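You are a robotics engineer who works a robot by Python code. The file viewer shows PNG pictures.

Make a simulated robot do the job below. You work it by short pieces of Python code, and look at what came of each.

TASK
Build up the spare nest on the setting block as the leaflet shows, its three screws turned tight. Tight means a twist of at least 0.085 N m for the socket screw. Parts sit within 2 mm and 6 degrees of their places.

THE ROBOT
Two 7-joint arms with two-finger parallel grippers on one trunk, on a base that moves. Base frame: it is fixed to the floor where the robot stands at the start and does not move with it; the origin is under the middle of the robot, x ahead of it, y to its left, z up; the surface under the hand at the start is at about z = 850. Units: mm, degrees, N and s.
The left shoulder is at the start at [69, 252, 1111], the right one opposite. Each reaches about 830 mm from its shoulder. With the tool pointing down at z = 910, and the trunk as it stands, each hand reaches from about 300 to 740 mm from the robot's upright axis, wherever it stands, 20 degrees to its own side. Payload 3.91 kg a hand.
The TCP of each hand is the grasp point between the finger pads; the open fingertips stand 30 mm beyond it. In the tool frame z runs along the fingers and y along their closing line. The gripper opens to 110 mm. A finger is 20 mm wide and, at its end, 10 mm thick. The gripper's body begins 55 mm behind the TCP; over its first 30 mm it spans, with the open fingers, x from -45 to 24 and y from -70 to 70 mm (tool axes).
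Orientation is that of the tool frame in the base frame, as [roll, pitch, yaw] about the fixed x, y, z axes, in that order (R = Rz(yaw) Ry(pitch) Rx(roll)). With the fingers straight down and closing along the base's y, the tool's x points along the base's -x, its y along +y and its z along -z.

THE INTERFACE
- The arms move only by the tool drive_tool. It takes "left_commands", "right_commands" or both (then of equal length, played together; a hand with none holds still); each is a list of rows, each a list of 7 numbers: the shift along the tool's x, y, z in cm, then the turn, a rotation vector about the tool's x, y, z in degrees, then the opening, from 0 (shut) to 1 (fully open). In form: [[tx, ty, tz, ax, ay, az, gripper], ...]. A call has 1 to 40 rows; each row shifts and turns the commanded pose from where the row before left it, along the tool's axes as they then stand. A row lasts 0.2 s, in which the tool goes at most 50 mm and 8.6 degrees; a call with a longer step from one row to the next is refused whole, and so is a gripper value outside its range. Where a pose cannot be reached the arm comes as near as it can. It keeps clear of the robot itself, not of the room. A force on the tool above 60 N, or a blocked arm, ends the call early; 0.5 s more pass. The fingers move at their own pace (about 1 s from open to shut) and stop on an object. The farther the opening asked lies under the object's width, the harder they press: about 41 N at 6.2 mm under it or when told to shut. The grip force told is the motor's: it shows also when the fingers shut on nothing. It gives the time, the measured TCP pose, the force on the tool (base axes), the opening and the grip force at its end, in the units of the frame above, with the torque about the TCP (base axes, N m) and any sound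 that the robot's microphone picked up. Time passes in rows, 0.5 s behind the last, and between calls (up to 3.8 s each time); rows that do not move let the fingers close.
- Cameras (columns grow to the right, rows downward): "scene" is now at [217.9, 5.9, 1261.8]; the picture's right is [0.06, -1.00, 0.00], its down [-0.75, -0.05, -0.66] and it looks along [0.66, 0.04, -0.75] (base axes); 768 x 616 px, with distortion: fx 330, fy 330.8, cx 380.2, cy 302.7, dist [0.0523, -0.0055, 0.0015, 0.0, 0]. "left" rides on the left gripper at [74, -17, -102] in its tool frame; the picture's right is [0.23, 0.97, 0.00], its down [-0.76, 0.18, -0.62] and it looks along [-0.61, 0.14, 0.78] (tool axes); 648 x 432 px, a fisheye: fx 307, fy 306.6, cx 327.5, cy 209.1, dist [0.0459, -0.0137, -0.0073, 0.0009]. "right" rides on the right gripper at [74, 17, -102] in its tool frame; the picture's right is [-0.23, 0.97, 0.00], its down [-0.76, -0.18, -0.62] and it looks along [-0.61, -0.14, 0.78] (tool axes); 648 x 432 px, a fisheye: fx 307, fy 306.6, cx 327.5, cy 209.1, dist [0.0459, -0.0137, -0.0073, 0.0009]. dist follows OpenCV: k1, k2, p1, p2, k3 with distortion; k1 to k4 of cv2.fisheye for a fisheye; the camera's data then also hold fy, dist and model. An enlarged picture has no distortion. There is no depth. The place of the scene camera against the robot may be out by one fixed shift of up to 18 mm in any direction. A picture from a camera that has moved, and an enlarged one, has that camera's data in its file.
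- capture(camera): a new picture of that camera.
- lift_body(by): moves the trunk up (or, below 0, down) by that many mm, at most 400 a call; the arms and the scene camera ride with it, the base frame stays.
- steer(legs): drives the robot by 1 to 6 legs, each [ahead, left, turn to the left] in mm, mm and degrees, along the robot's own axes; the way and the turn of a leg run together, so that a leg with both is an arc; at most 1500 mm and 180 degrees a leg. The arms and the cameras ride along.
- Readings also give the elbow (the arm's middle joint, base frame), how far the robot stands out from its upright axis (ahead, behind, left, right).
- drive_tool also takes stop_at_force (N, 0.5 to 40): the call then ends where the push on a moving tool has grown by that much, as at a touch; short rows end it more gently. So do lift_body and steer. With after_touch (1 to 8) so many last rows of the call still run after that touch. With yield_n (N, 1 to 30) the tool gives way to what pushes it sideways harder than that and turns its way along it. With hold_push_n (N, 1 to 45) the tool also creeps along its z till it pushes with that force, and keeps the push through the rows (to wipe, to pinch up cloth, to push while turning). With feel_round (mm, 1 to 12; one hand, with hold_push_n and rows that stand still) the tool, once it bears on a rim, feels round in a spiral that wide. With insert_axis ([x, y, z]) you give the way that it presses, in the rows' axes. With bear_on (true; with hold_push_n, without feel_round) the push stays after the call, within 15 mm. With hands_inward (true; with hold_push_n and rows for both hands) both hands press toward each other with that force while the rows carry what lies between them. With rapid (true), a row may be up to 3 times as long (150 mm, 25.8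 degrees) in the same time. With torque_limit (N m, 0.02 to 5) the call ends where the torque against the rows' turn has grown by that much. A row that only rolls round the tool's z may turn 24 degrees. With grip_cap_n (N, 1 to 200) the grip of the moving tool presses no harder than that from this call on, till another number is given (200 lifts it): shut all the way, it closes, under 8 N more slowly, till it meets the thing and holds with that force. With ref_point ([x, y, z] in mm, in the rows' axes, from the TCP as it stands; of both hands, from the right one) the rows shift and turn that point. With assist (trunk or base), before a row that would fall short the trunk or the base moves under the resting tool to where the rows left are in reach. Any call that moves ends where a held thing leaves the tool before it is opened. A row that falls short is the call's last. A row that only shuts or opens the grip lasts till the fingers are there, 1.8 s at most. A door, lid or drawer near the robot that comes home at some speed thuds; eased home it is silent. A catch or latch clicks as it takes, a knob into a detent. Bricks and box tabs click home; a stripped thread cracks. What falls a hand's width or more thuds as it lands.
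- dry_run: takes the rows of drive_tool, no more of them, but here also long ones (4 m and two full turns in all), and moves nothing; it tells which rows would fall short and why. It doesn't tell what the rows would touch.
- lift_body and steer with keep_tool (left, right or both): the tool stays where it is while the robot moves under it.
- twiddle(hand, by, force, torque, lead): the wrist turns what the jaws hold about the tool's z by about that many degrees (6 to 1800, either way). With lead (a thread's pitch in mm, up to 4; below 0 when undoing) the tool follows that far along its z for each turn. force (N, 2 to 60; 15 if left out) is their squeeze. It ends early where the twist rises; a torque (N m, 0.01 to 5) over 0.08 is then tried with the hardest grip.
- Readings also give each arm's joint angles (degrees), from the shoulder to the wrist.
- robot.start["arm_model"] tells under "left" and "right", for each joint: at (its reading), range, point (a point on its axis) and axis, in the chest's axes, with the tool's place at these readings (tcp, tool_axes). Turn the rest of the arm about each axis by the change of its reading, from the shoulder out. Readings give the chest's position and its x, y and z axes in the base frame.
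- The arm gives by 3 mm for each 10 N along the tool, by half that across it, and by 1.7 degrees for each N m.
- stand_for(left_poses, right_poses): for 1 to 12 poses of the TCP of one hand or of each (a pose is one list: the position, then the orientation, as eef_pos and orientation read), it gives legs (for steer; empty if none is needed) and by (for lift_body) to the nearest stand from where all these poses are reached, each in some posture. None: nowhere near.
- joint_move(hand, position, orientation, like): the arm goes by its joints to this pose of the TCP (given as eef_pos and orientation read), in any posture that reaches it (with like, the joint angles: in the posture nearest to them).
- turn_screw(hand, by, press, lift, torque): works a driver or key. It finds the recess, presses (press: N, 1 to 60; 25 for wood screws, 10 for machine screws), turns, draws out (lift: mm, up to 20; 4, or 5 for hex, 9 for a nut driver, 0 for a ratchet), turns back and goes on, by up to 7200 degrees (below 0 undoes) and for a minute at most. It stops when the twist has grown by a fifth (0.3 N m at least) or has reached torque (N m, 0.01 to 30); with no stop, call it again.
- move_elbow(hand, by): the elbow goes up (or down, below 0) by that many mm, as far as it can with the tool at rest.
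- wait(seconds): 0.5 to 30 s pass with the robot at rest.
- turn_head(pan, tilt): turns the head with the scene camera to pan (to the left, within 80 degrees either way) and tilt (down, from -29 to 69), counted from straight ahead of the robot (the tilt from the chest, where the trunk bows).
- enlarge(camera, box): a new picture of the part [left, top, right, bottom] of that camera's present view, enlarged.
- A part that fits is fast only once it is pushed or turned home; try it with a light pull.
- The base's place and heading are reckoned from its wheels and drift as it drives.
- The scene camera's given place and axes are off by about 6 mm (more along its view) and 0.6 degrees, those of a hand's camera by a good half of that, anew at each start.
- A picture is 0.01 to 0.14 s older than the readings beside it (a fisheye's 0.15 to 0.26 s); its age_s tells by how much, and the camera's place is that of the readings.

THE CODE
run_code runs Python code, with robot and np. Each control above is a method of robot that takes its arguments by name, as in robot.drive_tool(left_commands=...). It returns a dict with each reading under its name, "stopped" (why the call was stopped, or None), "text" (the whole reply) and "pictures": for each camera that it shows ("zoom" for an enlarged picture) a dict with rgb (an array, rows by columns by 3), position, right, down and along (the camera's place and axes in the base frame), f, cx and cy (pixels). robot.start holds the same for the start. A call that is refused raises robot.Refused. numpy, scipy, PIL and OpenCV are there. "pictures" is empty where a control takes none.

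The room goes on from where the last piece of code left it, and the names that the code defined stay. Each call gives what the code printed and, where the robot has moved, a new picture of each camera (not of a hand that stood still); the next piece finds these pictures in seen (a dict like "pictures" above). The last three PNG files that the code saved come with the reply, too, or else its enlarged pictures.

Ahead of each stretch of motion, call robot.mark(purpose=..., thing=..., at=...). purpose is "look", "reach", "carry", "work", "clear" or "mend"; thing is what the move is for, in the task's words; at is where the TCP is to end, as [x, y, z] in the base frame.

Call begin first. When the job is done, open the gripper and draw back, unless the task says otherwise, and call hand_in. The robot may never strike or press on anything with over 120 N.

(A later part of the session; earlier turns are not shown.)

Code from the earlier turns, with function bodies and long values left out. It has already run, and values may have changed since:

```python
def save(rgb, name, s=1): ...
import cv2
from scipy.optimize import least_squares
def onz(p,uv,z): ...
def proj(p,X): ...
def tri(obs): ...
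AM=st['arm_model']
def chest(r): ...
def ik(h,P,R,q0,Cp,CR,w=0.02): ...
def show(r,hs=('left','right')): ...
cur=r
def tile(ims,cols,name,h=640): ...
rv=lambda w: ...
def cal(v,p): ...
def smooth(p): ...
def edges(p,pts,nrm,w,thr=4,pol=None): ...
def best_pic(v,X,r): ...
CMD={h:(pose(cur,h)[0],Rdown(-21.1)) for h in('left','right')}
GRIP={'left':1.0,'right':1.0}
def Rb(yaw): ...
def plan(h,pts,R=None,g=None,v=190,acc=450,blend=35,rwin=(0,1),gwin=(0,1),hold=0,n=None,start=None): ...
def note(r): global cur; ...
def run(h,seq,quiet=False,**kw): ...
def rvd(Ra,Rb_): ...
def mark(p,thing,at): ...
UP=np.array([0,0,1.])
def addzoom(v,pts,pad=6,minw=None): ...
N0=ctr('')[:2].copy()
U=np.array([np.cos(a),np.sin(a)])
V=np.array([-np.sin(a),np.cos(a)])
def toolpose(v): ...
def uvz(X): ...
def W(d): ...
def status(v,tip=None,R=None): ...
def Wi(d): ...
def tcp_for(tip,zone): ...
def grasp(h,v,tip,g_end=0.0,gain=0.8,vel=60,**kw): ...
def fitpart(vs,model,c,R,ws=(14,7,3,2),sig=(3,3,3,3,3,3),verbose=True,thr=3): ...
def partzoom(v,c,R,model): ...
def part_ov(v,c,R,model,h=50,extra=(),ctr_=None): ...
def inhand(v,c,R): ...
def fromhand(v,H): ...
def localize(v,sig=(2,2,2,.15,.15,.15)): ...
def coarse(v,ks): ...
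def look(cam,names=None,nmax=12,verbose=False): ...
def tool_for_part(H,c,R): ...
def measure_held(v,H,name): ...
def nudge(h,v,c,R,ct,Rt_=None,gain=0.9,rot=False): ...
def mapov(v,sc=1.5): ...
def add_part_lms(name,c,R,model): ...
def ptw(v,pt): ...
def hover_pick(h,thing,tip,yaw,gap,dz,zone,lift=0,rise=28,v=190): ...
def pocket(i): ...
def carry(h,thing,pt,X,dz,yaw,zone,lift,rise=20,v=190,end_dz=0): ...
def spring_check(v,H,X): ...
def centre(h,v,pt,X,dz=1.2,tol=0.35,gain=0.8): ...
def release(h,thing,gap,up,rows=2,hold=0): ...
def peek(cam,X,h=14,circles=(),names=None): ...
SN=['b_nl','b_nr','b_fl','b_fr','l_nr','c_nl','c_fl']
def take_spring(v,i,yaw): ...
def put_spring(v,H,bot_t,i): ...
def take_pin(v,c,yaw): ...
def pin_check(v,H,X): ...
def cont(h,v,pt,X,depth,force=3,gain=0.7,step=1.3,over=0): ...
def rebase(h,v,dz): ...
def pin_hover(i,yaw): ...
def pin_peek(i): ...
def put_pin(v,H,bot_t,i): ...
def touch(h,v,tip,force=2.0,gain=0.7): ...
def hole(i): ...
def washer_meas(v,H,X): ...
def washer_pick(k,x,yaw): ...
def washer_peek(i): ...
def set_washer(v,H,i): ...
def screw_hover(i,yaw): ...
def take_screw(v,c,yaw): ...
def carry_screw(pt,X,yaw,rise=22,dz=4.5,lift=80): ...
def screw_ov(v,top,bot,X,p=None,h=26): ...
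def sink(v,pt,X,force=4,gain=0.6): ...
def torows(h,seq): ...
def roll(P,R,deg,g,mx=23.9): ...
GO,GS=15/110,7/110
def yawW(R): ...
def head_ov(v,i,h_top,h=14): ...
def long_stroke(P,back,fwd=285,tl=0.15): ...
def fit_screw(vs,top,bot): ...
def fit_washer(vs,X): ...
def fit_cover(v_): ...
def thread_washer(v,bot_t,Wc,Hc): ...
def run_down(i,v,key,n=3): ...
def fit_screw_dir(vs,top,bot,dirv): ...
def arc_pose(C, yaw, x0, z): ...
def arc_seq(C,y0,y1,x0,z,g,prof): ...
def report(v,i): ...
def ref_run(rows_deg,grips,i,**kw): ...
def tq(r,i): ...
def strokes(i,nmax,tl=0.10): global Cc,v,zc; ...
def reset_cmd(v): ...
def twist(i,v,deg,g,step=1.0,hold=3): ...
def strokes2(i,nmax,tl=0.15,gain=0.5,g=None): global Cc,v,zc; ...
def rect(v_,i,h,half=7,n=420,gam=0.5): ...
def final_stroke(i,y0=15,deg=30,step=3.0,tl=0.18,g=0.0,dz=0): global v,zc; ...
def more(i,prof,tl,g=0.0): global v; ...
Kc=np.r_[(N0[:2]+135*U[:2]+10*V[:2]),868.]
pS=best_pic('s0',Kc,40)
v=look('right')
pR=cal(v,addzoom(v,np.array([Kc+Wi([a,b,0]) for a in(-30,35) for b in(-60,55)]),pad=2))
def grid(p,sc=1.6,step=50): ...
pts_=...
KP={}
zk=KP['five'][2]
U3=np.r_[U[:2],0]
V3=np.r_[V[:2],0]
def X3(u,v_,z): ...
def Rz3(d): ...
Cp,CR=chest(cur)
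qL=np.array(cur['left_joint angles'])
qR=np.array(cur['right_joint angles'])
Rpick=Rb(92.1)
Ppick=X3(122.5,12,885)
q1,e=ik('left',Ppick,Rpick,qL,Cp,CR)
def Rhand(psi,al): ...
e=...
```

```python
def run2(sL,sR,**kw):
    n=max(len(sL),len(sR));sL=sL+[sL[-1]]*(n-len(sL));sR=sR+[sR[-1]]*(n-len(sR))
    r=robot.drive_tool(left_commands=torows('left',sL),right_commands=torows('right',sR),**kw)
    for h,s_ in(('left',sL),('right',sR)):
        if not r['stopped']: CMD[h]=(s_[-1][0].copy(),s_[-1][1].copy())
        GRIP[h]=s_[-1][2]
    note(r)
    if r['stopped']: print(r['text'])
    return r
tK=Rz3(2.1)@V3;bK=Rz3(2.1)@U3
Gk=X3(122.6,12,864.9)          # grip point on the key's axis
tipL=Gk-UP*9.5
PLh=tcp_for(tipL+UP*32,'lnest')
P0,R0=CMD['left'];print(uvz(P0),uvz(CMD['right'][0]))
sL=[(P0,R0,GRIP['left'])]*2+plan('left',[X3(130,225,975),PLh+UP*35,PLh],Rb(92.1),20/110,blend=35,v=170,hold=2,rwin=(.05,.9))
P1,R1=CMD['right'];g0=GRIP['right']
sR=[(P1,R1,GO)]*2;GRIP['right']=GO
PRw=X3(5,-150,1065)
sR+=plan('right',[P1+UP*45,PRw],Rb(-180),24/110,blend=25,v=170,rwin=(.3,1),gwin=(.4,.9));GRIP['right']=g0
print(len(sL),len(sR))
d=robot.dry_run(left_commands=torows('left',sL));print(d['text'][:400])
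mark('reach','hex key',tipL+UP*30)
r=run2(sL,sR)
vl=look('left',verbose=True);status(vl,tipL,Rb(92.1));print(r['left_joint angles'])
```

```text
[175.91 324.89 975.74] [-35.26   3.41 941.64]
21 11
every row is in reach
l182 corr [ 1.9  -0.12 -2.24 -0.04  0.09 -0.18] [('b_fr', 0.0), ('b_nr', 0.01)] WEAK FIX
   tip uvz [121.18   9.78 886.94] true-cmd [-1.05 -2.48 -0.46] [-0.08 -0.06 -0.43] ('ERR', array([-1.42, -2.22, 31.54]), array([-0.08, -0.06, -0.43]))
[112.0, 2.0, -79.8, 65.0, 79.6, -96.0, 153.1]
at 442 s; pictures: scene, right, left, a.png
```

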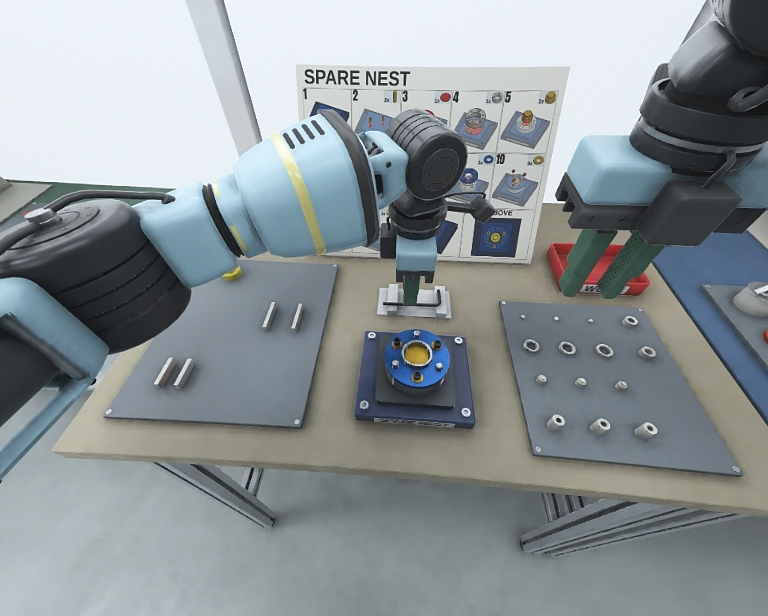

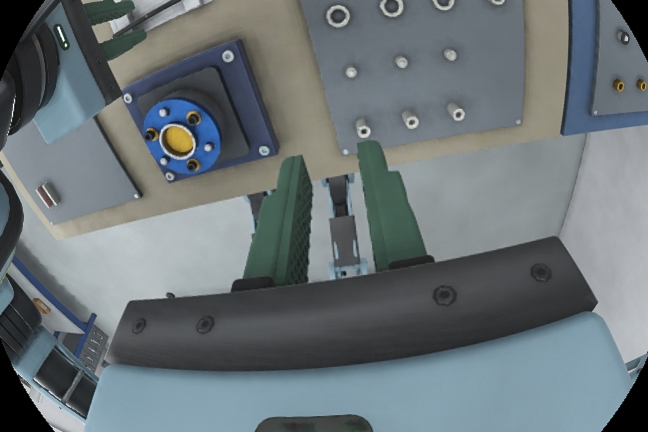

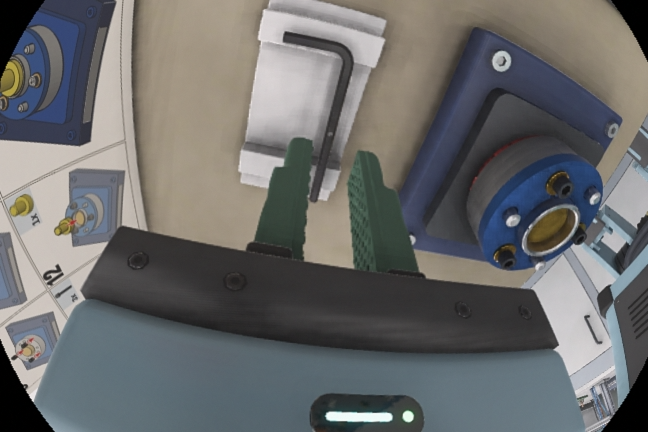

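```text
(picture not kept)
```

```python
print(SN)
KG={'L':93.5,'S':37.3,'rb':10.0}
HEXV=np.array([[2.887*np.cos(a),2.887*np.sin(a)] for a in np.arange(6)*np.pi/3])  # (in-plane, n)
# key frame: origin tip centre; columns b, n, t  (b x n = t)
def keysec(G):
    L,S,rb=G['L'],G['S'],G['rb'];zc_=-(L-2.887);out=[]
    for z in np.linspace(-1.0,zc_+rb+1,60): out.append((np.array([0,0,z]),np.array([1.,0,0]),np.array([0,0,-1.]),'long'))
    for a in np.linspace(.1,np.pi/2-.1,12): out.append((np.array([rb-rb*np.cos(a),0,zc_+rb-rb*np.sin(a)]),np.array([np.cos(a),0,np.sin(a)]),np.array([np.sin(a),0,-np.cos(a)]),'bend'))
    for x in np.linspace(rb+1,S-2.887-1,20): out.append((np.array([x,0,zc_]),np.array([0,0,1.]),np.array([1.,0,0]),'short'))
    return out
def keyhex(c,e): return c+np.outer(HEXV[:,0],e)+np.outer(HEXV[:,1],[0,1,0])
def keysil(p,T,R,G,use=None):
    # silhouette points in key frame + image normals
    P=[];N=[];idx=[]
    for j,(c,e,d,nm) in enumerate(keysec(G)):
        if use is not None and not use(c,nm): continue
        H=keyhex(c,e);q=proj(p,T+H@R.T);q0=proj(p,np.array([T+R@c,T+R@(c+d)]));t=q0[1]-q0[0];t/=np.linalg.norm(t);n=np.array([t[1],-t[0]]);s_=(q-q0[0])@n
        for k,sg in((np.argmax(s_),1),(np.argmin(s_),-1)): idx.append(('s',j,k,0));N.append(sg*n)
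    for nm,c,e,d in(('tip',np.zeros(3),np.array([1.,0,0]),np.array([0,0,1.])),('end',np.array([G['S']-2.887,0,-(G['L']-2.887)]),np.array([0,0,1.]),np.array([1.,0,0]))):
        if use is not None and not use(c,nm): continue
        H=keyhex(c,e);q=proj(p,T+H@R.T);q0=proj(p,np.array([T+R@c,T+R@(c+d)]));t=q0[1]-q0[0];t/=np.linalg.norm(t)
        for k in range(6):
            ed=q[(k+1)%6]-q[k]
            if np.linalg.norm(ed)<3: continue
            n=np.array([ed[1],-ed[0]]);n/=np.linalg.norm(n);n*=np.sign(n@((q[k]+q[(k+1)%6])/2-q0[0]))
            if n@t>0.3:
                for f in(.25,.42,.58,.75): idx.append((nm,0,k,f));N.append(n)
    return idx,np.array(N)
def keypts(idx,G):
    S_=keysec(G);out=[]
    for nm,j,k,f in idx:
        if nm=='s': c,e=S_[j][:2];out.append(c+HEXV[k,0]*e+HEXV[k,1]*np.array([0,1,0]))
        else:
            H=keyhex(np.zeros(3),np.array([1.,0,0])) if nm=='tip' else keyhex(np.array([G['S']-2.887,0,-(G['L']-2.887)]),np.array([0,0,1.]));out.append(H[k]*(1-f)+H[(k+1)%6]*f)
    return np.array(out)
def fitkey(pics,T,R,ws=(12,6,3,2),sig=(3,3,3,3,3,3),geo=False,uses=None,verbose=True):
    T0=np.array(T,float);R0=R.copy();x=np.zeros(9);G0=dict(KG)
    def st(x):
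        Rn=R0@rv(np.radians(x[3:6]));m=np.array([0,0,-50.])
        return T0+R0@x[:3]+R0@m-Rn@m,Rn,{'L':G0['L']+x[6],'S':G0['S']+x[7],'rb':G0['rb']+x[8]}
    sg=np.r_[sig,[3,3,3] if geo else [1e-3]*3]
    for w in ws:
        T,R,G=st(x);E=[];tot=0
        for n_,p in enumerate(pics):
            smooth(p);idx,N=keysil(p,T,R,G,None if uses is None else uses[n_]);q=proj(p,T+keypts(idx,G)@R.T);H,W_=p['rgb'].shape[:2]
            k=p['f']/np.linalg.norm(T-p['position']);ww=max(w*max(k/8,0.6),2)
            ins=(q.min(1)>ww+2)&(q[:,0]<W_-ww-2)&(q[:,1]<H-ww-2);idx=[a for a,b in zip(idx,ins) if b];q=q[ins];N=N[ins]
            if len(q)<4: continue
            e,ok,b=edges(p,q,N,ww,3,[.33,.33,.33]);tot+=len(q)
            E.append((p,[a for a,b in zip(idx,ok) if b],e[ok],N[ok]))
        def res(x):
            T,R,G=st(x);return np.concatenate([((proj(p,T+keypts(idx,G)@R.T)-e)*N).sum(1) for p,idx,e,N in E if len(idx)])
        fs=0.6 if w<5 else 2
        def f(x):
            e=res(x);return np.r_[np.sign(e)*fs*np.sqrt(np.log1p((e/fs)**2)),x/sg]
        x=least_squares(f,x,x_scale=sg).x
    T,R,G=st(x);e=res(x)
    if verbose: print('   key tip',uvz(T),'t',W(R[:,2]),'b',W(R[:,0]),'inl %.2f'%((np.abs(e)<1).sum()/tot),'x',x[:6].round(2),G if geo else '')
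    if geo: KG.update(G)
    return T,R
def key_ov(p,T,R,crop=None,sc=1):
    idx,N=keysil(p,T,R,KG);X=T+keypts(idx,KG)@R.T
    im=np.asarray(p['rgb']).astype(np.uint8).copy();sc=900/im.shape[1];im=cv2.resize(im,None,fx=sc,fy=sc,interpolation=cv2.INTER_CUBIC)
    for q in (proj(p,X)+.5)*sc-.5: cv2.circle(im,(int(q[0]*16),int(q[1]*16)),18,(255,0,255),-1,cv2.LINE_AA,4)
    return im
def keyzoom(v_,T,R,pad=8,part=None):
    P=np.array([[0,0,3],[0,0,-96],[37,0,-96]]) if part is None else np.array(part)
    return cal(v_,addzoom(v_,T+P@R.T,pad=pad,minw=50))
TK=X3(121.2,50.5,864.9);RK=np.c_[bK,np.cross(tK,bK),tK]
vs=look('scene',SN)
pl=keyzoom(vl,TK,RK);ps=keyzoom(vs,TK,RK)
TK,RK=fitkey([pS,ps,pR],TK,RK,geo=True)
tile([key_ov(p,TK,RK) for p in(pS,ps,pR,pl)],2,'t.png',700)
```

```text
['b_nl', 'b_nr', 'b_fl', 'b_fr', 'l_nr', 'c_nl', 'c_fl']
   key tip [121.85  51.49 864.59] t [-0.03  1.    0.  ] b [1.   0.03 0.04] inl 0.81 x [ 0.49  0.42  0.97  0.12  0.23 -2.25] {'L': np.float64(95.0956423901363), 'S': np.float64(34.769847190107505), 'rb': np.float64(8.130240386586358)}
at 442 s; pictures: a.png, t.png
```

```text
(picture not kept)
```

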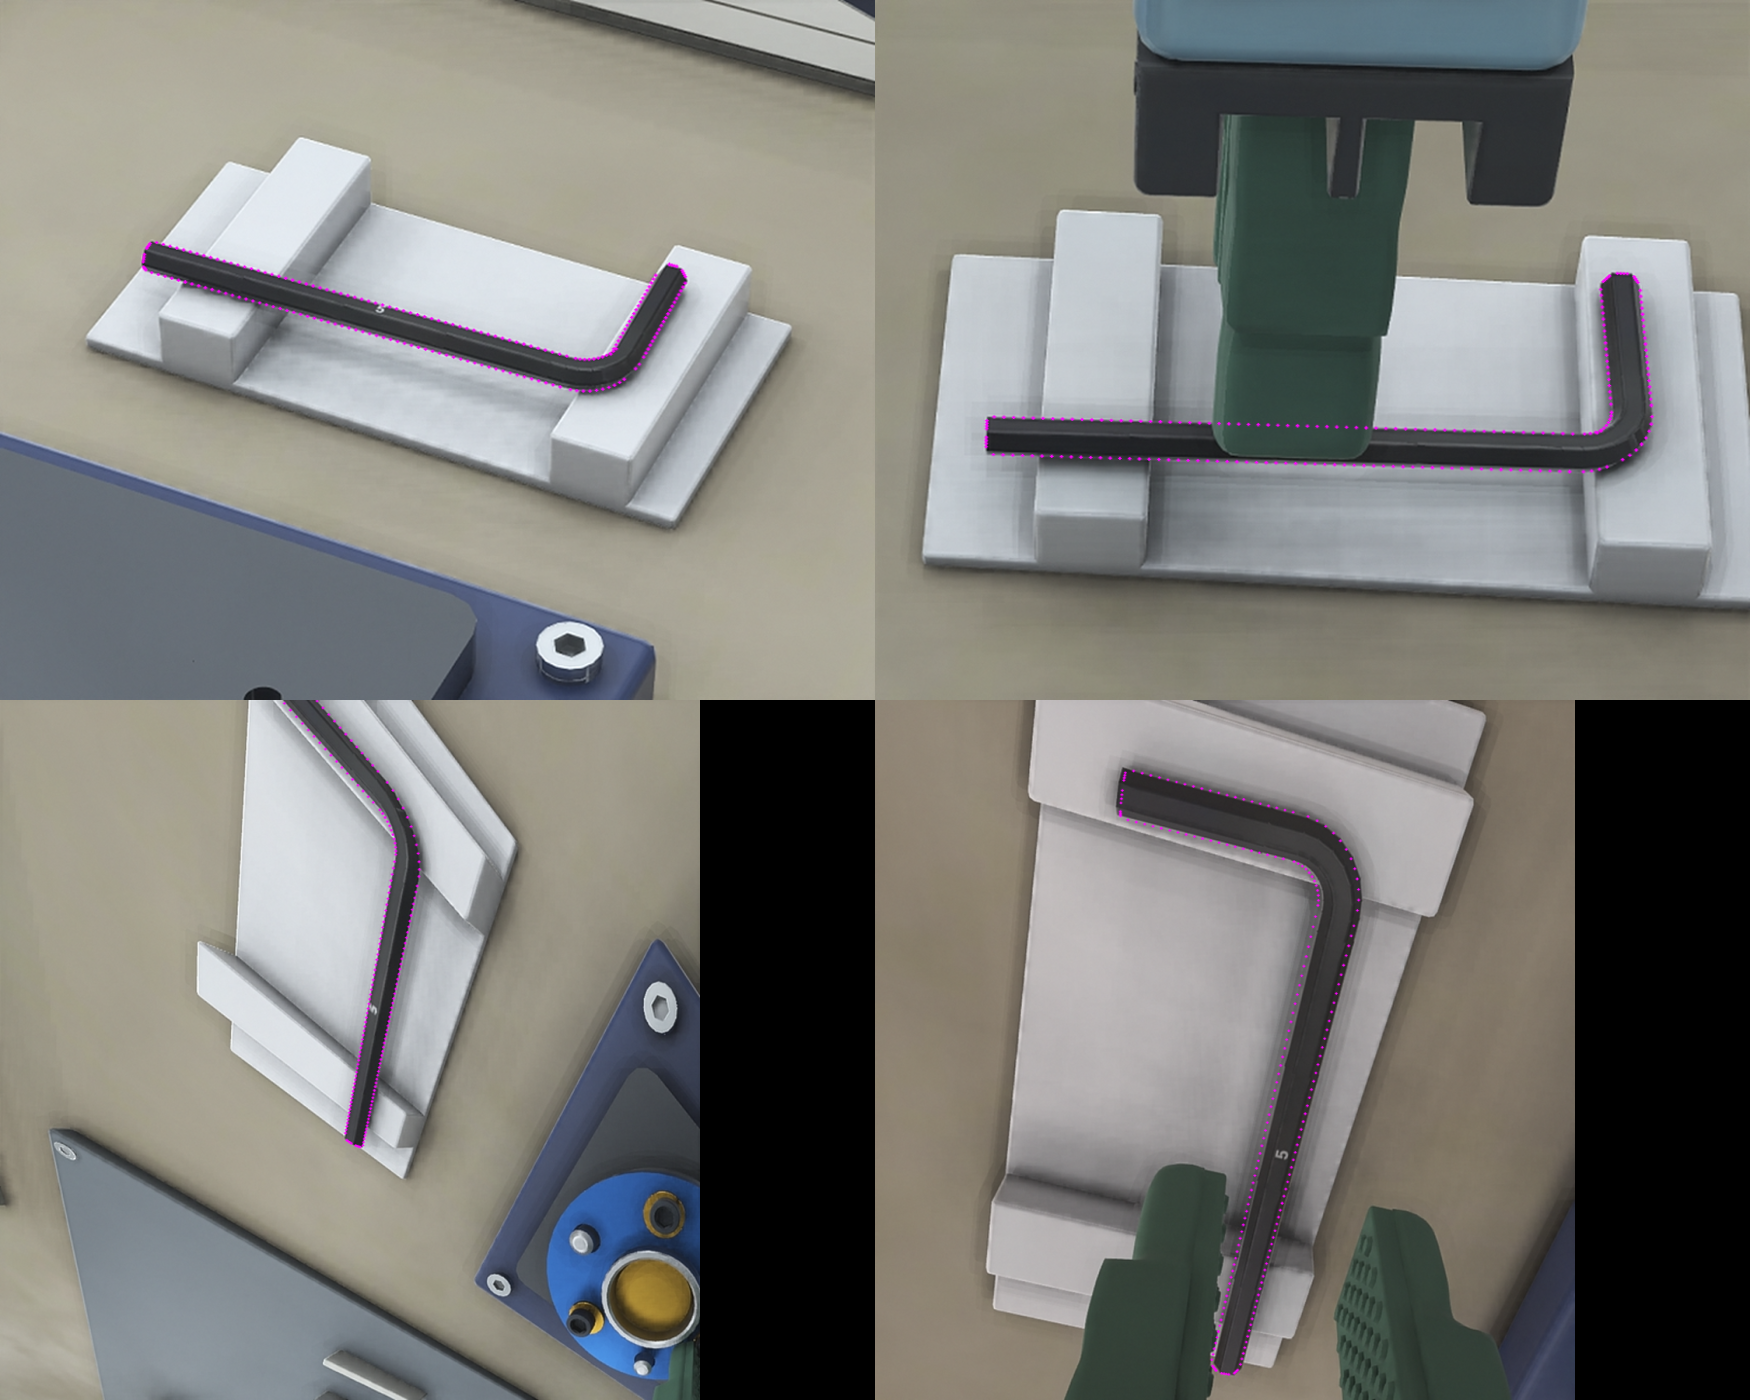

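```python
KG.update(L=95.0,S=35.0,rb=8.1)
t_=RK[:,2].copy();t_[2]=0;t_/=np.linalg.norm(t_);b_=np.cross(t_,UP);RK=np.c_[b_,np.cross(t_,b_),t_];TK[2]=864.7
TK0,RK0=TK.copy(),RK.copy()
Tl,Rl=fitkey([pl],TK,RK,sig=(1,.2,1,.1,.3,.1),uses=[lambda c,nm:nm!='tip' and c[2]<-8])
Gk=Tl-Rl[:,2]*39.5;tipL=np.r_[Gk[:2],855.5]
status(vl,tipL,Rb(92.1))
vl=grasp('left',vl,tipL,gain=0.9,grip_cap_n=20);status(vl,tipL,Rb(92.1))
```

```text
key tip [121.53  51.65 864.65] t [-0.03  1.    0.  ] b [1.   0.03 0.  ] inl 0.47 x [-0.46  0.05  0.16  0.    0.17 -0.  ] 
   tip uvz [121.18   9.78 886.94] true-cmd [-1.05 -2.48 -0.46] [-0.08 -0.06 -0.43] ('ERR', array([-1.53, -2.38, 31.44]), array([-0.08, -0.06, -0.43]))
t 445.1 stopped None
  left [708.3, 38.2, 886.5] [-180.0, -0.1, -110.0] F [-0.5, 0.2, -0.3] T [-0.01, -0.01, 0.04] gap 4.5 gf 21.3 q [109.0, 2.3, -80.8, 64.6, 77.5, -93.6, 152.4]
   left_mean force [-0.03, -0.02, 0.07]
   right_mean force [-0.01, 0.18, -0.17]
   read-cmd [-4.88 -1.12  0.54] [-0.09  0.03 -0.4 ]
l184 corr [ 2.21  0.58 -0.83 -0.01  0.12 -0.25] [('b_fr', 0.0)] WEAK FIX
   tip uvz [123.28  12.37 856.54] true-cmd [-0.25 -1.97  0.58] [-0.2   0.07 -0.56] ('ERR', array([0.57, 0.21, 1.04]), array([-0.2 ,  0.07, -0.56]))
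at 445 s; pictures: scene, left, a.png
```

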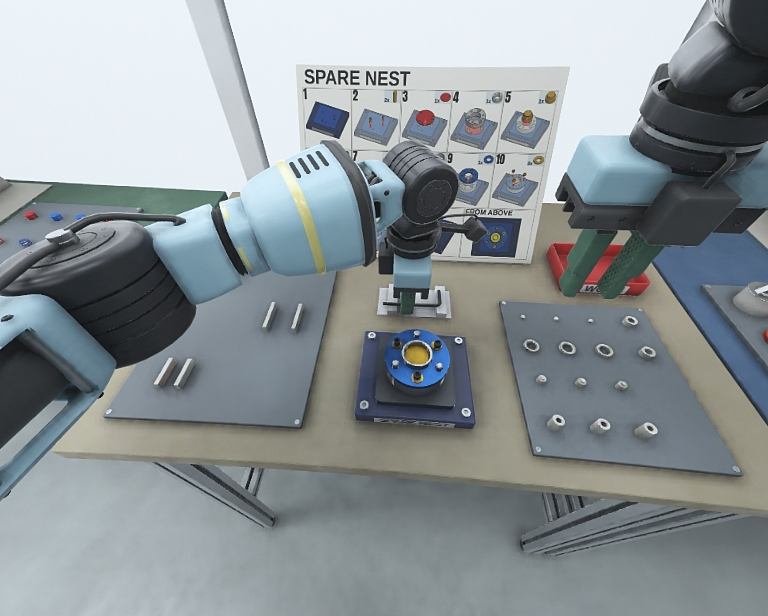

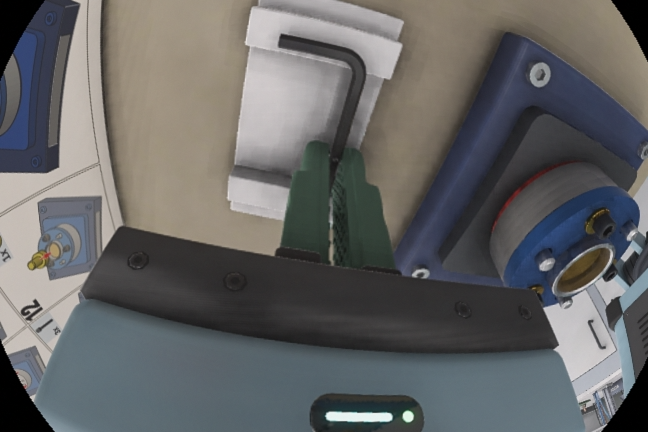

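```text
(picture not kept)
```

```python
PICKL=(CMD['left'][0].copy(),CMD['left'][1].copy());vpick=vl
pl=keyzoom(vl,TK,RK,part=[[0,0,-45],[0,0,-96],[37,0,-96]]);vs=look('scene',SN);ps=keyzoom(vs,TK,RK)
TK,RK=fitkey([ps],TK,RK,sig=(1,.1,1,.1,1,.1),uses=[lambda c,nm:not -52<c[2]<-27])
HL=inhand(vl,TK,RK);print(HL[0],HL[1].round(3))
GH=X3(45,115,985);RLh=Rhand(0,90);PLH=GH-RLh[:,2]*21.5
P0=CMD['left'][0]
sL=plan('left',[P0+UP*60,X3(105,75,980),PLH],RLh,blend=35,v=150,rwin=(.22,1))
PRh=GH+UP*(55.5-3+52)
P1,R1=CMD['right'];sR=plan('right',[PRh+V3*-60+UP*8,PRh],Rb(-180),blend=30,v=170,hold=2)
n0=len(sL)-6;sR=[(P1,R1,GRIP['right'])]*n0+sR
print(len(sL),len(sR))
# smallest distance between the two hands along the way
def hull(P,R,h):
    s_=1 if h=='right' else -1
    pts=[[x,y,z] for x in(-45,24) for y in(-70,0,70) for z in(-55,-85,-130)]+[[74+a,17*s_+b,-102+c] for a in(-20,25) for b in(-20,20) for c in(-25,20)]+[[0,y,z] for y in(-20,20) for z in(30,0,-30)]+[[55*np.cos(a),55*np.sin(a),z] for a in np.arange(8)*np.pi/4 for z in(-160,-210,-270)]
    return P+np.array(pts)@R.T
from scipy.spatial.distance import cdist
print([round(cdist(hull(*sL[min(k,len(sL)-1)][:2],'left'),hull(*sR[k][:2],'right')).min()) for k in range(len(sR))])
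print(robot.dry_run(left_commands=torows('left',sL))['text'][:300]);print(robot.dry_run(right_commands=torows('right',sR))['text'][:300])
```

```text
key tip [121.89  51.43 864.67] t [-0.03  1.   -0.  ] b [1.   0.03 0.  ] inl 0.53 x [-0.32 -0.03 -0.06 -0.07  0.42 -0.04] 
[-39.05   0.35  21.73] [[ 0. -0. -1.]
 [-1. -0. -0.]
 [-0.  1. -0.]]
18 24
[79, 80, 79, 80, 92, 101, 103, 115, 125, 142, 164, 188, 203, 197, 173, 150, 127, 106, 91, 82, 76, 70, 70, 70]
every row is in reach
right hand would fall short: row 19, 20, 21, 22 (row 19: the arm would meet the other arm; short by 29.0 mm and 0.0 degrees; the last pose is in reach with the trunk moved by -50.0 mm; with assist the robot looks for a place from which the rows are in reach)
at 445 s; pictures: scene, a.png
```

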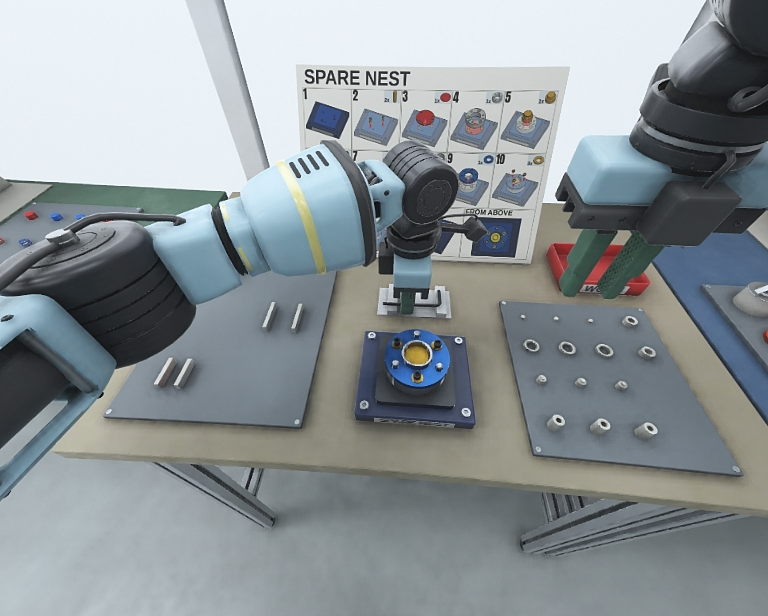

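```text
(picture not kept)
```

```python
sR2=sR+[(PRh-UP*26,Rb(-180),GRIP['right']),(PRh-UP*52,Rb(-180),GRIP['right']),(PRh-UP*52,Rb(-180),0.03)]
sL2=sL+[sL[-1]]*(len(sR2)-len(sL))
d=robot.dry_run(left_commands=torows('left',sL2),right_commands=torows('right',sR2));print(d['text'][:900])
```

```text
every row is in reach
at 445 s; pictures: scene
```

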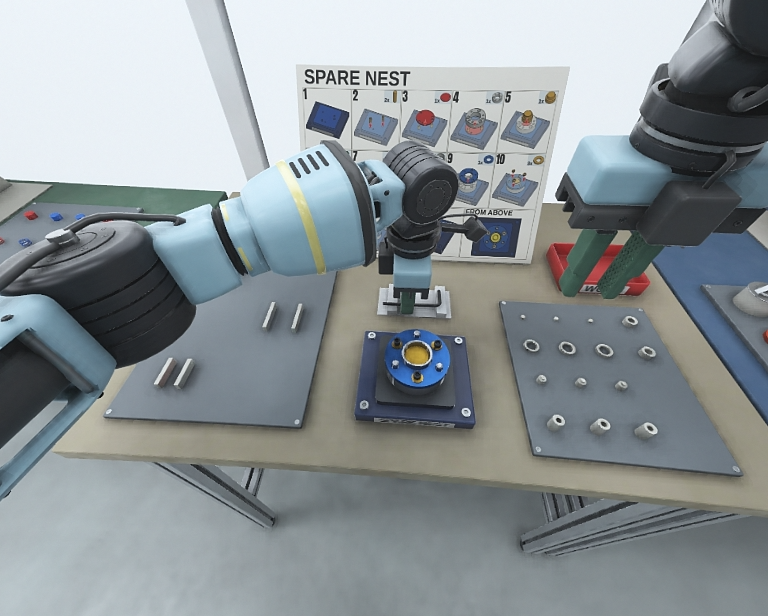

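```python
mark('carry','hex key',PLH)
r=run2(sL,sR);show(r,['left','right'])
v=look('right',verbose=True);status(v);vs=look('scene',SN);vl=look('left',verbose=True);status(vl)
```

```text
t 450.0 stopped None
  left [682.3, 180.0, 985.1] [163.4, -89.8, -95.2] F [-0.7, 0.5, 0.0] T [0.02, 0.02, -0.01] gap 4.5 gf 21.7 q [61.4, 36.4, -30.5, 101.5, 126.0, -59.4, 113.8]
  right [675.1, 162.0, 1090.6] [-179.9, 0.2, -21.5] F [0.1, -0.4, 0.7] T [0.02, -0.01, 0.01] gap 24.3 gf 0.1 q [134.7, -4.7, -82.8, 66.2, -77.1, 101.6, 73.8]
r186 corr [ 3.84  1.18  0.69 -0.11 -0.   -0.11] [('slv', 0.99), ('b_fl', 0.03), ('b_fr', 0.04), ('b_nl', 0.07), ('l_nr', 0.05), ('b_nr', 0.13), ('rg1', 0.55), ('l_fl', 0.34), ('scr1_h', 0.11), ('c_nl', 0.05), ('rg2', 0.42)] 
   tip uvz [  46.32  115.16 1060.11] true-cmd [1.43 0.14 0.61] [ 0.03  0.22 -0.04] 
l188 corr [ 3.21 -0.13 -2.25 -0.03  0.06 -0.17] [('b_nl', 0.03), ('c_fl', 0.05), ('rg1', 0.04), ('c_nl', 0.04), ('scr1_h', 0.02), ('rg2', 0.06), ('rg3', 0.05)] 
   tip uvz [ 45.42 104.81 983.73] true-cmd [ 0.54 -1.69 -1.28] [-0.01  0.16 -0.23]
at 450 s; pictures: scene, right, left, a.png
```

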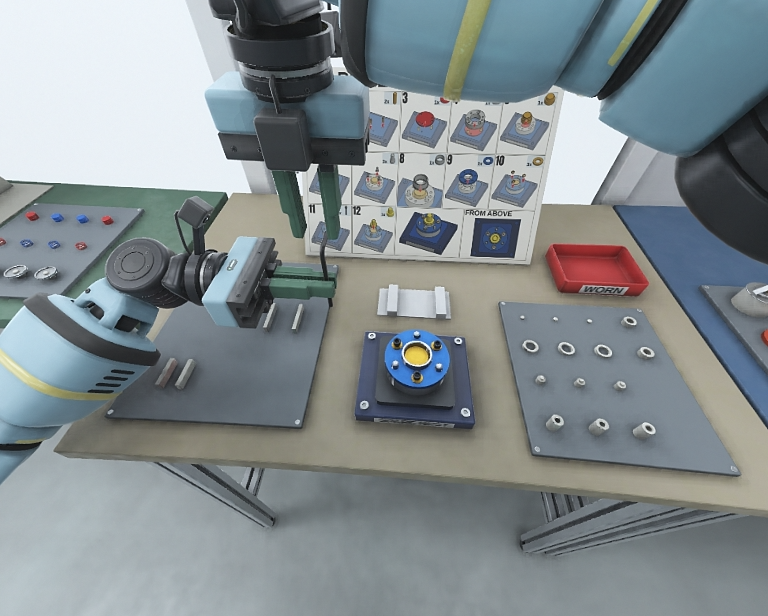

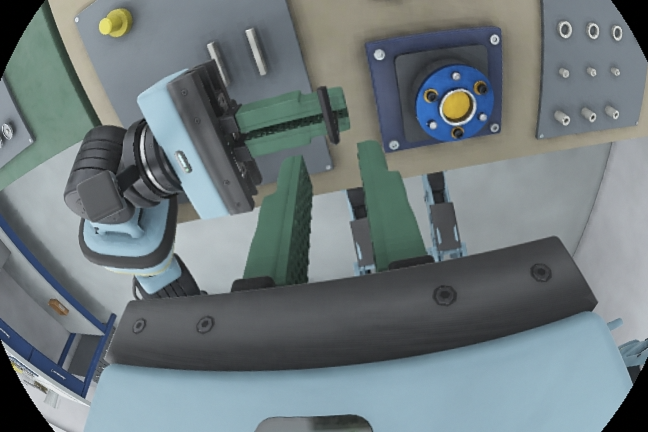

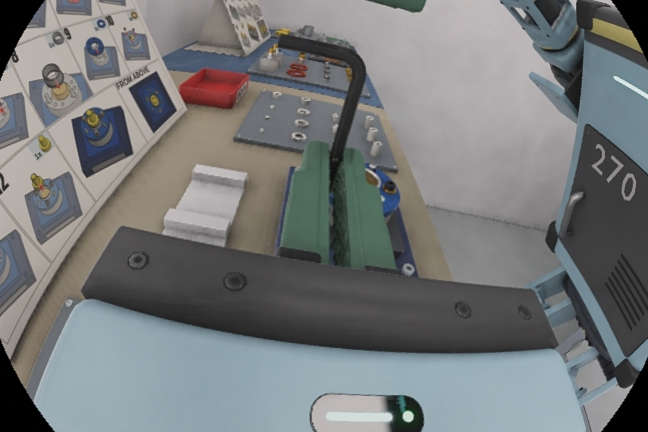

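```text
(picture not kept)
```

```python
TK,RK=fromhand(vl,HL);print(uvz(TK))
pl=keyzoom(vl,TK,RK,part=[[0,0,-45],[0,0,-96],[37,0,-96]]);ps=keyzoom(vs,TK,RK);pr=keyzoom(v,TK,RK)
uses=[lambda c,nm:c[2]<-53,lambda c,nm:not -54<c[2]<-15,lambda c,nm:c[2]<-53]
TK,RK=fitkey([pl,ps,pr],TK,RK,sig=(2,2,2,2,2,6),uses=uses,ws=(14,8,4,2))
tile([key_ov(p,TK,RK) for p in(pl,ps,pr)],3,'t.png',640)
print('in left',inhand(vl,TK,RK));print('in right',inhand(v,TK,RK))
```

```text
[ 44.99 113.08 944.68]
   key tip [ 45.36 114.15 944.73] t [ 0.  0. -1.] b [ 1.   -0.01  0.  ] inl 0.42 x [ 0.26 -1.01 -0.05  0.07  0.12  0.31] 
in left (array([-39.  ,  -0.  ,  20.66]), array([[ 0., -0., -1.],
       [-1.,  0., -0.],
       [ 0.,  1., -0.]]))
in right (array([ -0.51,   1.08, 145.38]), array([[ 1.  , -0.01,  0.  ],
       [ 0.01,  1.  , -0.  ],
       [-0.  ,  0.  ,  1.  ]]))
at 450 s; pictures: none, as the robot has not moved
```

```python
ims=[key_ov(p,TK,RK) for p in(pl,ps,pr)];print([i.shape for i in ims])
tile(ims,3,'k.png',560)
```

```text
[(900, 900, 3), (720, 900, 3), (900, 900, 3)]
at 450 s; pictures: none, as the robot has not moved
```

```python
import os,time
print(os.getcwd(), [(f,os.path.getsize(f),round(time.time()-os.path.getmtime(f))) for f in os.listdir('.') if f.endswith('.png')][:20])
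save(ims[0],'a.png');save(ims[1],'b.png');save(ims[2],'c.png')
```

```text
/workdir/runs/start0 [('t.png', 1336615, 24), ('a.png', 69, 48), ('c.png', 1493528, 5871), ('k.png', 1060830, 14), ('b.png', 1345199, 370)]
at 450 s; pictures: a.png, b.png, c.png
```

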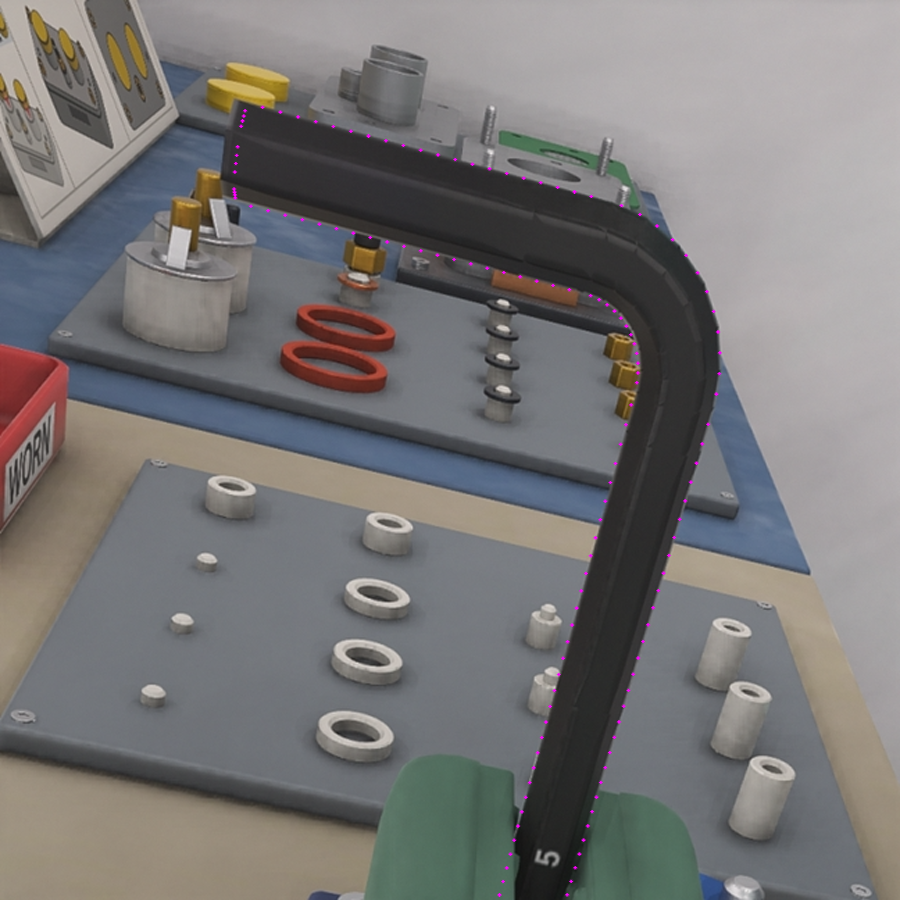

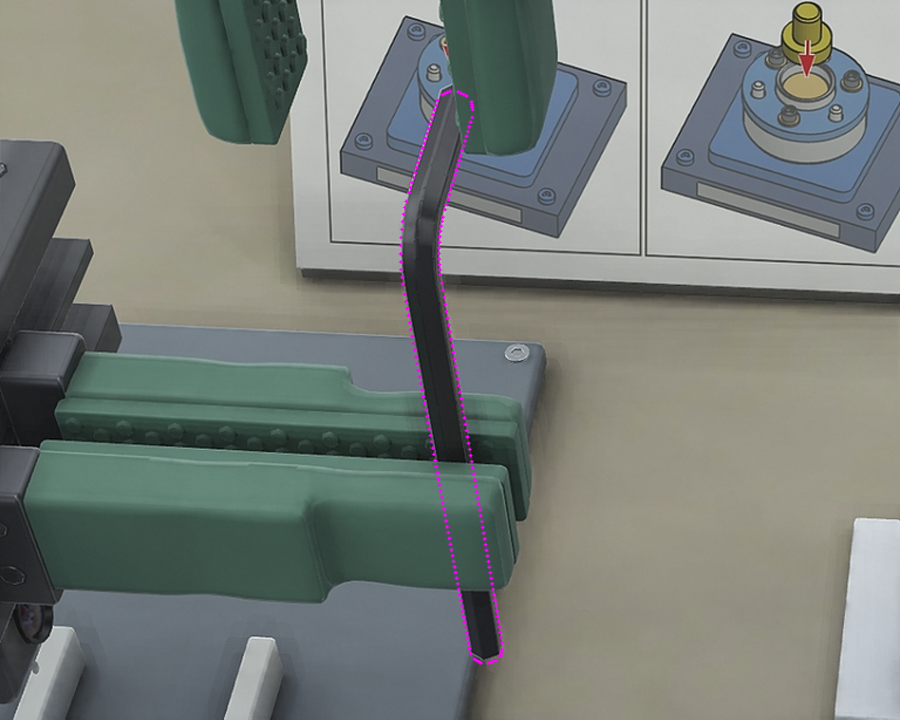

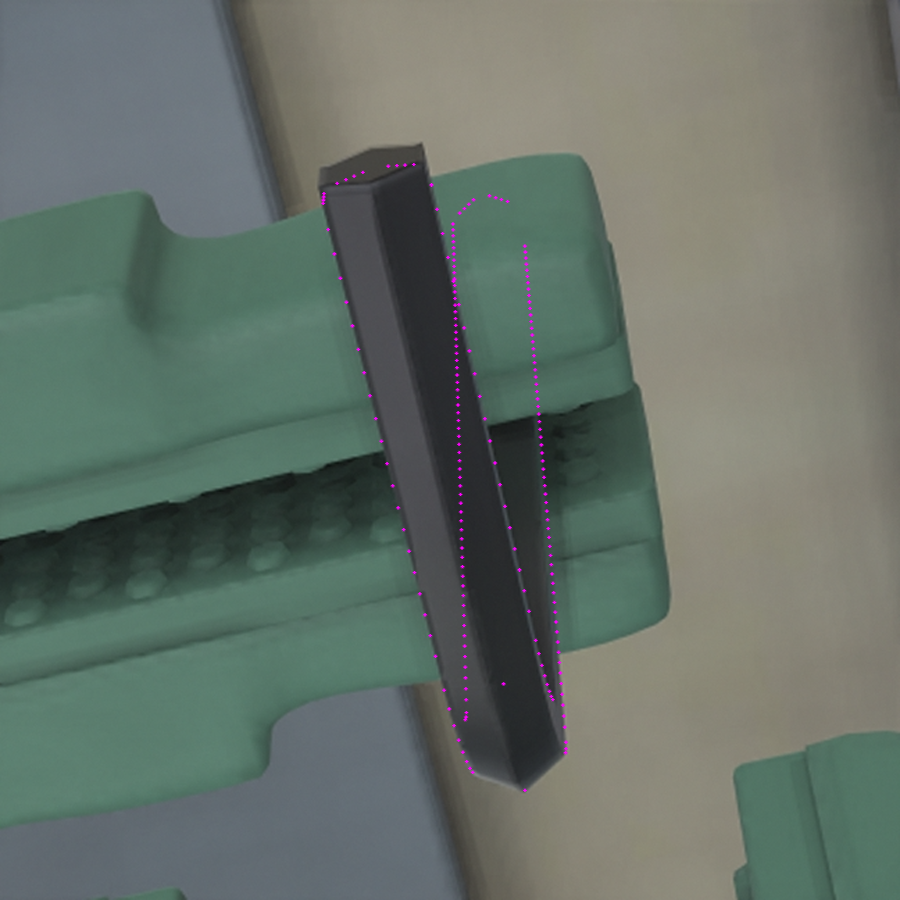

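```python
KG['S']=35.8
hk=inhand(v,TK,RK);Pt,Rt=toolpose(v);Pc,Rc=CMD['right']
dR=RK@Rt.T;Pn=Pc+(TK-RK[:,2]*88-Pt);Rn=dR@Rc;print(W(Pn-Pc),W(rvd(RK,Rt)))
mark('reach','hex key',Pn)
r=run('right',plan('right',[np.r_[Pn[:2],Pc[2]-20],Pn],Rn,g=16/110,v=90,acc=250,blend=10,hold=2,rwin=(0,.5),gwin=(.4,1)),quiet=True)
def key_all(use_left=True,sig=(2,2,2,2,2,3),lo=-53):
    global v,vs,vl,TK,RK
    v=look('right');vs=look('scene',SN)
    pr=keyzoom(v,TK,RK);ps=keyzoom(vs,TK,RK);P_=[pr,ps]
    if use_left: vl=look('left');P_.append(keyzoom(vl,TK,RK,part=[[0,0,-45],[0,0,-96],[37,0,-96]]))
    return P_
P_=key_all();status(v)
TK,RK=fitkey(P_,TK,RK,sig=(1,1,1,.5,.5,1),uses=[lambda c,nm:c[0]>14,lambda c,nm:c[2]>-10 or -64<c[2]<-54,lambda c,nm:c[0]>14 or -62<c[2]<-52],ws=(5,3,2))
print('in right',inhand(v,TK,RK))
tile([key_ov(p,TK,RK) for p in P_],3,'t.png',600)
```

```text
[ -1.14  -1.29 -57.38] [ 0.16 -0.26 -0.37]
   tip uvz [  44.87  114.29 1002.76] true-cmd [0.94 0.54 0.64] [-0.09  0.12  0.25] 
   key tip [ 45.68 114.41 944.71] t [ 0.    0.01 -1.  ] b [ 1. -0.  0.] inl 0.39 x [ 0.31 -0.11  0.02  0.18  0.01 -0.21] 
in right (array([ 0.66, -0.06, 88.04]), array([[ 1.  , -0.  , -0.  ],
       [ 0.  ,  1.  , -0.01],
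       [ 0.  ,  0.01,  1.  ]]))
at 452 s; pictures: scene, right, a.png
```

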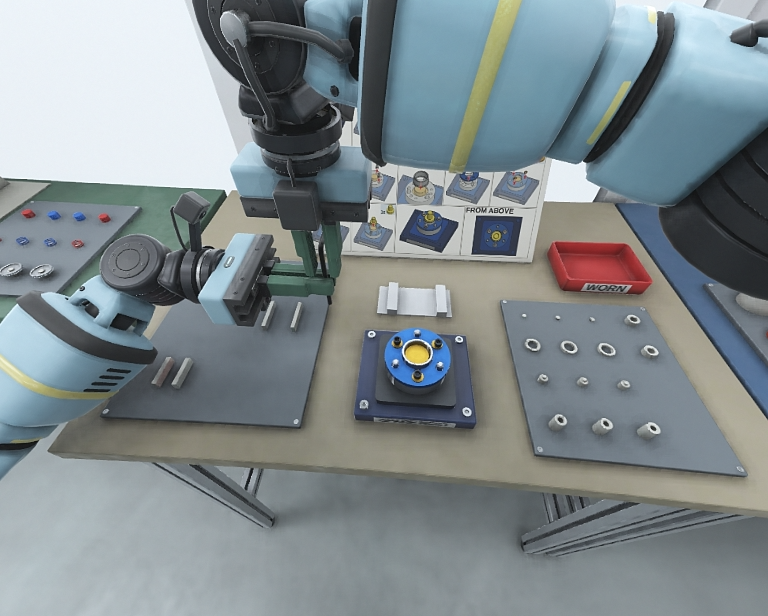

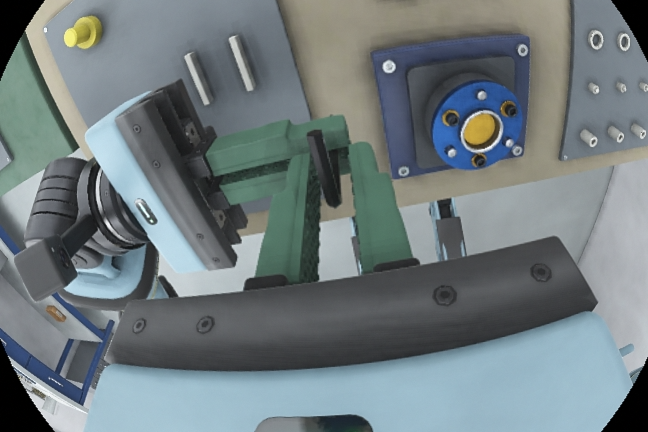

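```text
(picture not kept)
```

```python
Pc,Rc=CMD['right'];HANDR=(Pc.copy(),Rc.copy());HANDtrue=toolpose(v);HANDkey=(TK.copy(),RK.copy())
r=run('right',[(Pc,Rc,0.0),(Pc,Rc,0.0)],grip_cap_n=200)
print(r['left_contact_force'],r['left_finger_gap'])
if 2<r['right_finger_gap']<6 and r['right_finger_force']>30:
    Pl,Rl=CMD['left'];mark('clear','hex key',Pl)
    r=run('left',[(Pl,Rl,24/110)]*2)
P_=key_all();status(v)
TK,RK=fitkey(P_,TK,RK,sig=(1,1,1,1,1,1),uses=[lambda c,nm:c[0]>14 or c[2]>-30,lambda c,nm:c[2]>-5 or -55<c[2]<-50,lambda c,nm:c[0]>14 or -55<c[2]<-30],ws=(6,3,2))
HR=inhand(v,TK,RK);print('in right',HR[0],HR[1].round(3))
tile([key_ov(p,TK,RK) for p in P_],3,'t.png',500)
```

```text
t 452.3 stopped None
  right [674.5, 161.0, 1033.6] [-179.9, -0.1, -21.7] F [0.8, 0.3, 0.1] T [0.02, -0.02, -0.01] gap 4.5 gf 41.0 q [130.7, -2.9, -85.5, 72.1, -80.1, 97.2, 76.7]
   left_mean force [-0.24, 0.33, -0.52]
   right_mean force [0.08, -0.41, 0.45]
   read-cmd [-1.33 -0.03  1.48] [0.01 0.17 0.38]
[-0.2, 0.3, -0.4] 4.5
t 453.1 stopped None
  left [682.3, 180.1, 985.0] [163.8, -89.8, -95.5] F [0.2, 0.0, -0.9] T [-0.01, 0.01, 0.0] gap 24.0 gf 0.1 q [62.2, 36.6, -30.2, 102.2, 125.8, -59.2, 114.9]
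   left_mean force [0.07, 0.23, -0.13]
   right_mean force [0.22, -0.21, 0.52]
   read-cmd [-3.01 -1.68  0.  ] [ 0.2  -0.02  0.  ]
   tip uvz [  45.14  114.18 1002.59] true-cmd [1.22 0.42 0.47] [-0.08  0.15  0.24] 
   key tip [ 45.64 114.29 945.18] t [-0.  0. -1.] b [ 1. -0. -0.] inl 0.52 x [ 0.09  0.   -0.47 -0.14 -0.16 -0.19] 
in right [ 0.38 -0.03 87.41] [[ 1.  0. -0.]
 [-0.  1. -0.]
 [ 0.  0.  1.]]
at 453 s; pictures: scene, right, left, a.png, t.png
```

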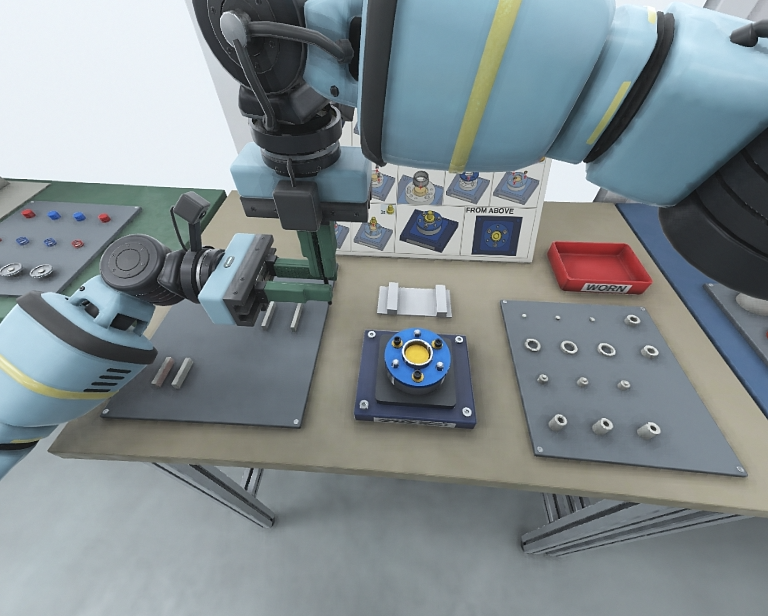

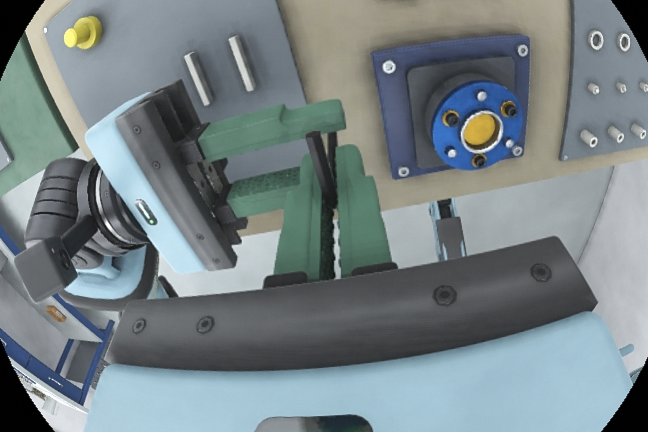

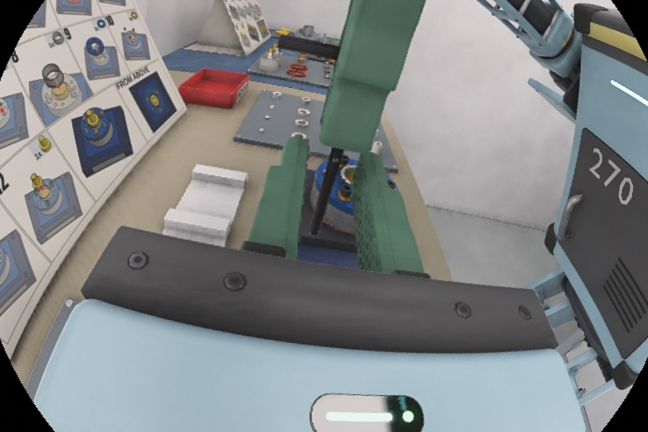

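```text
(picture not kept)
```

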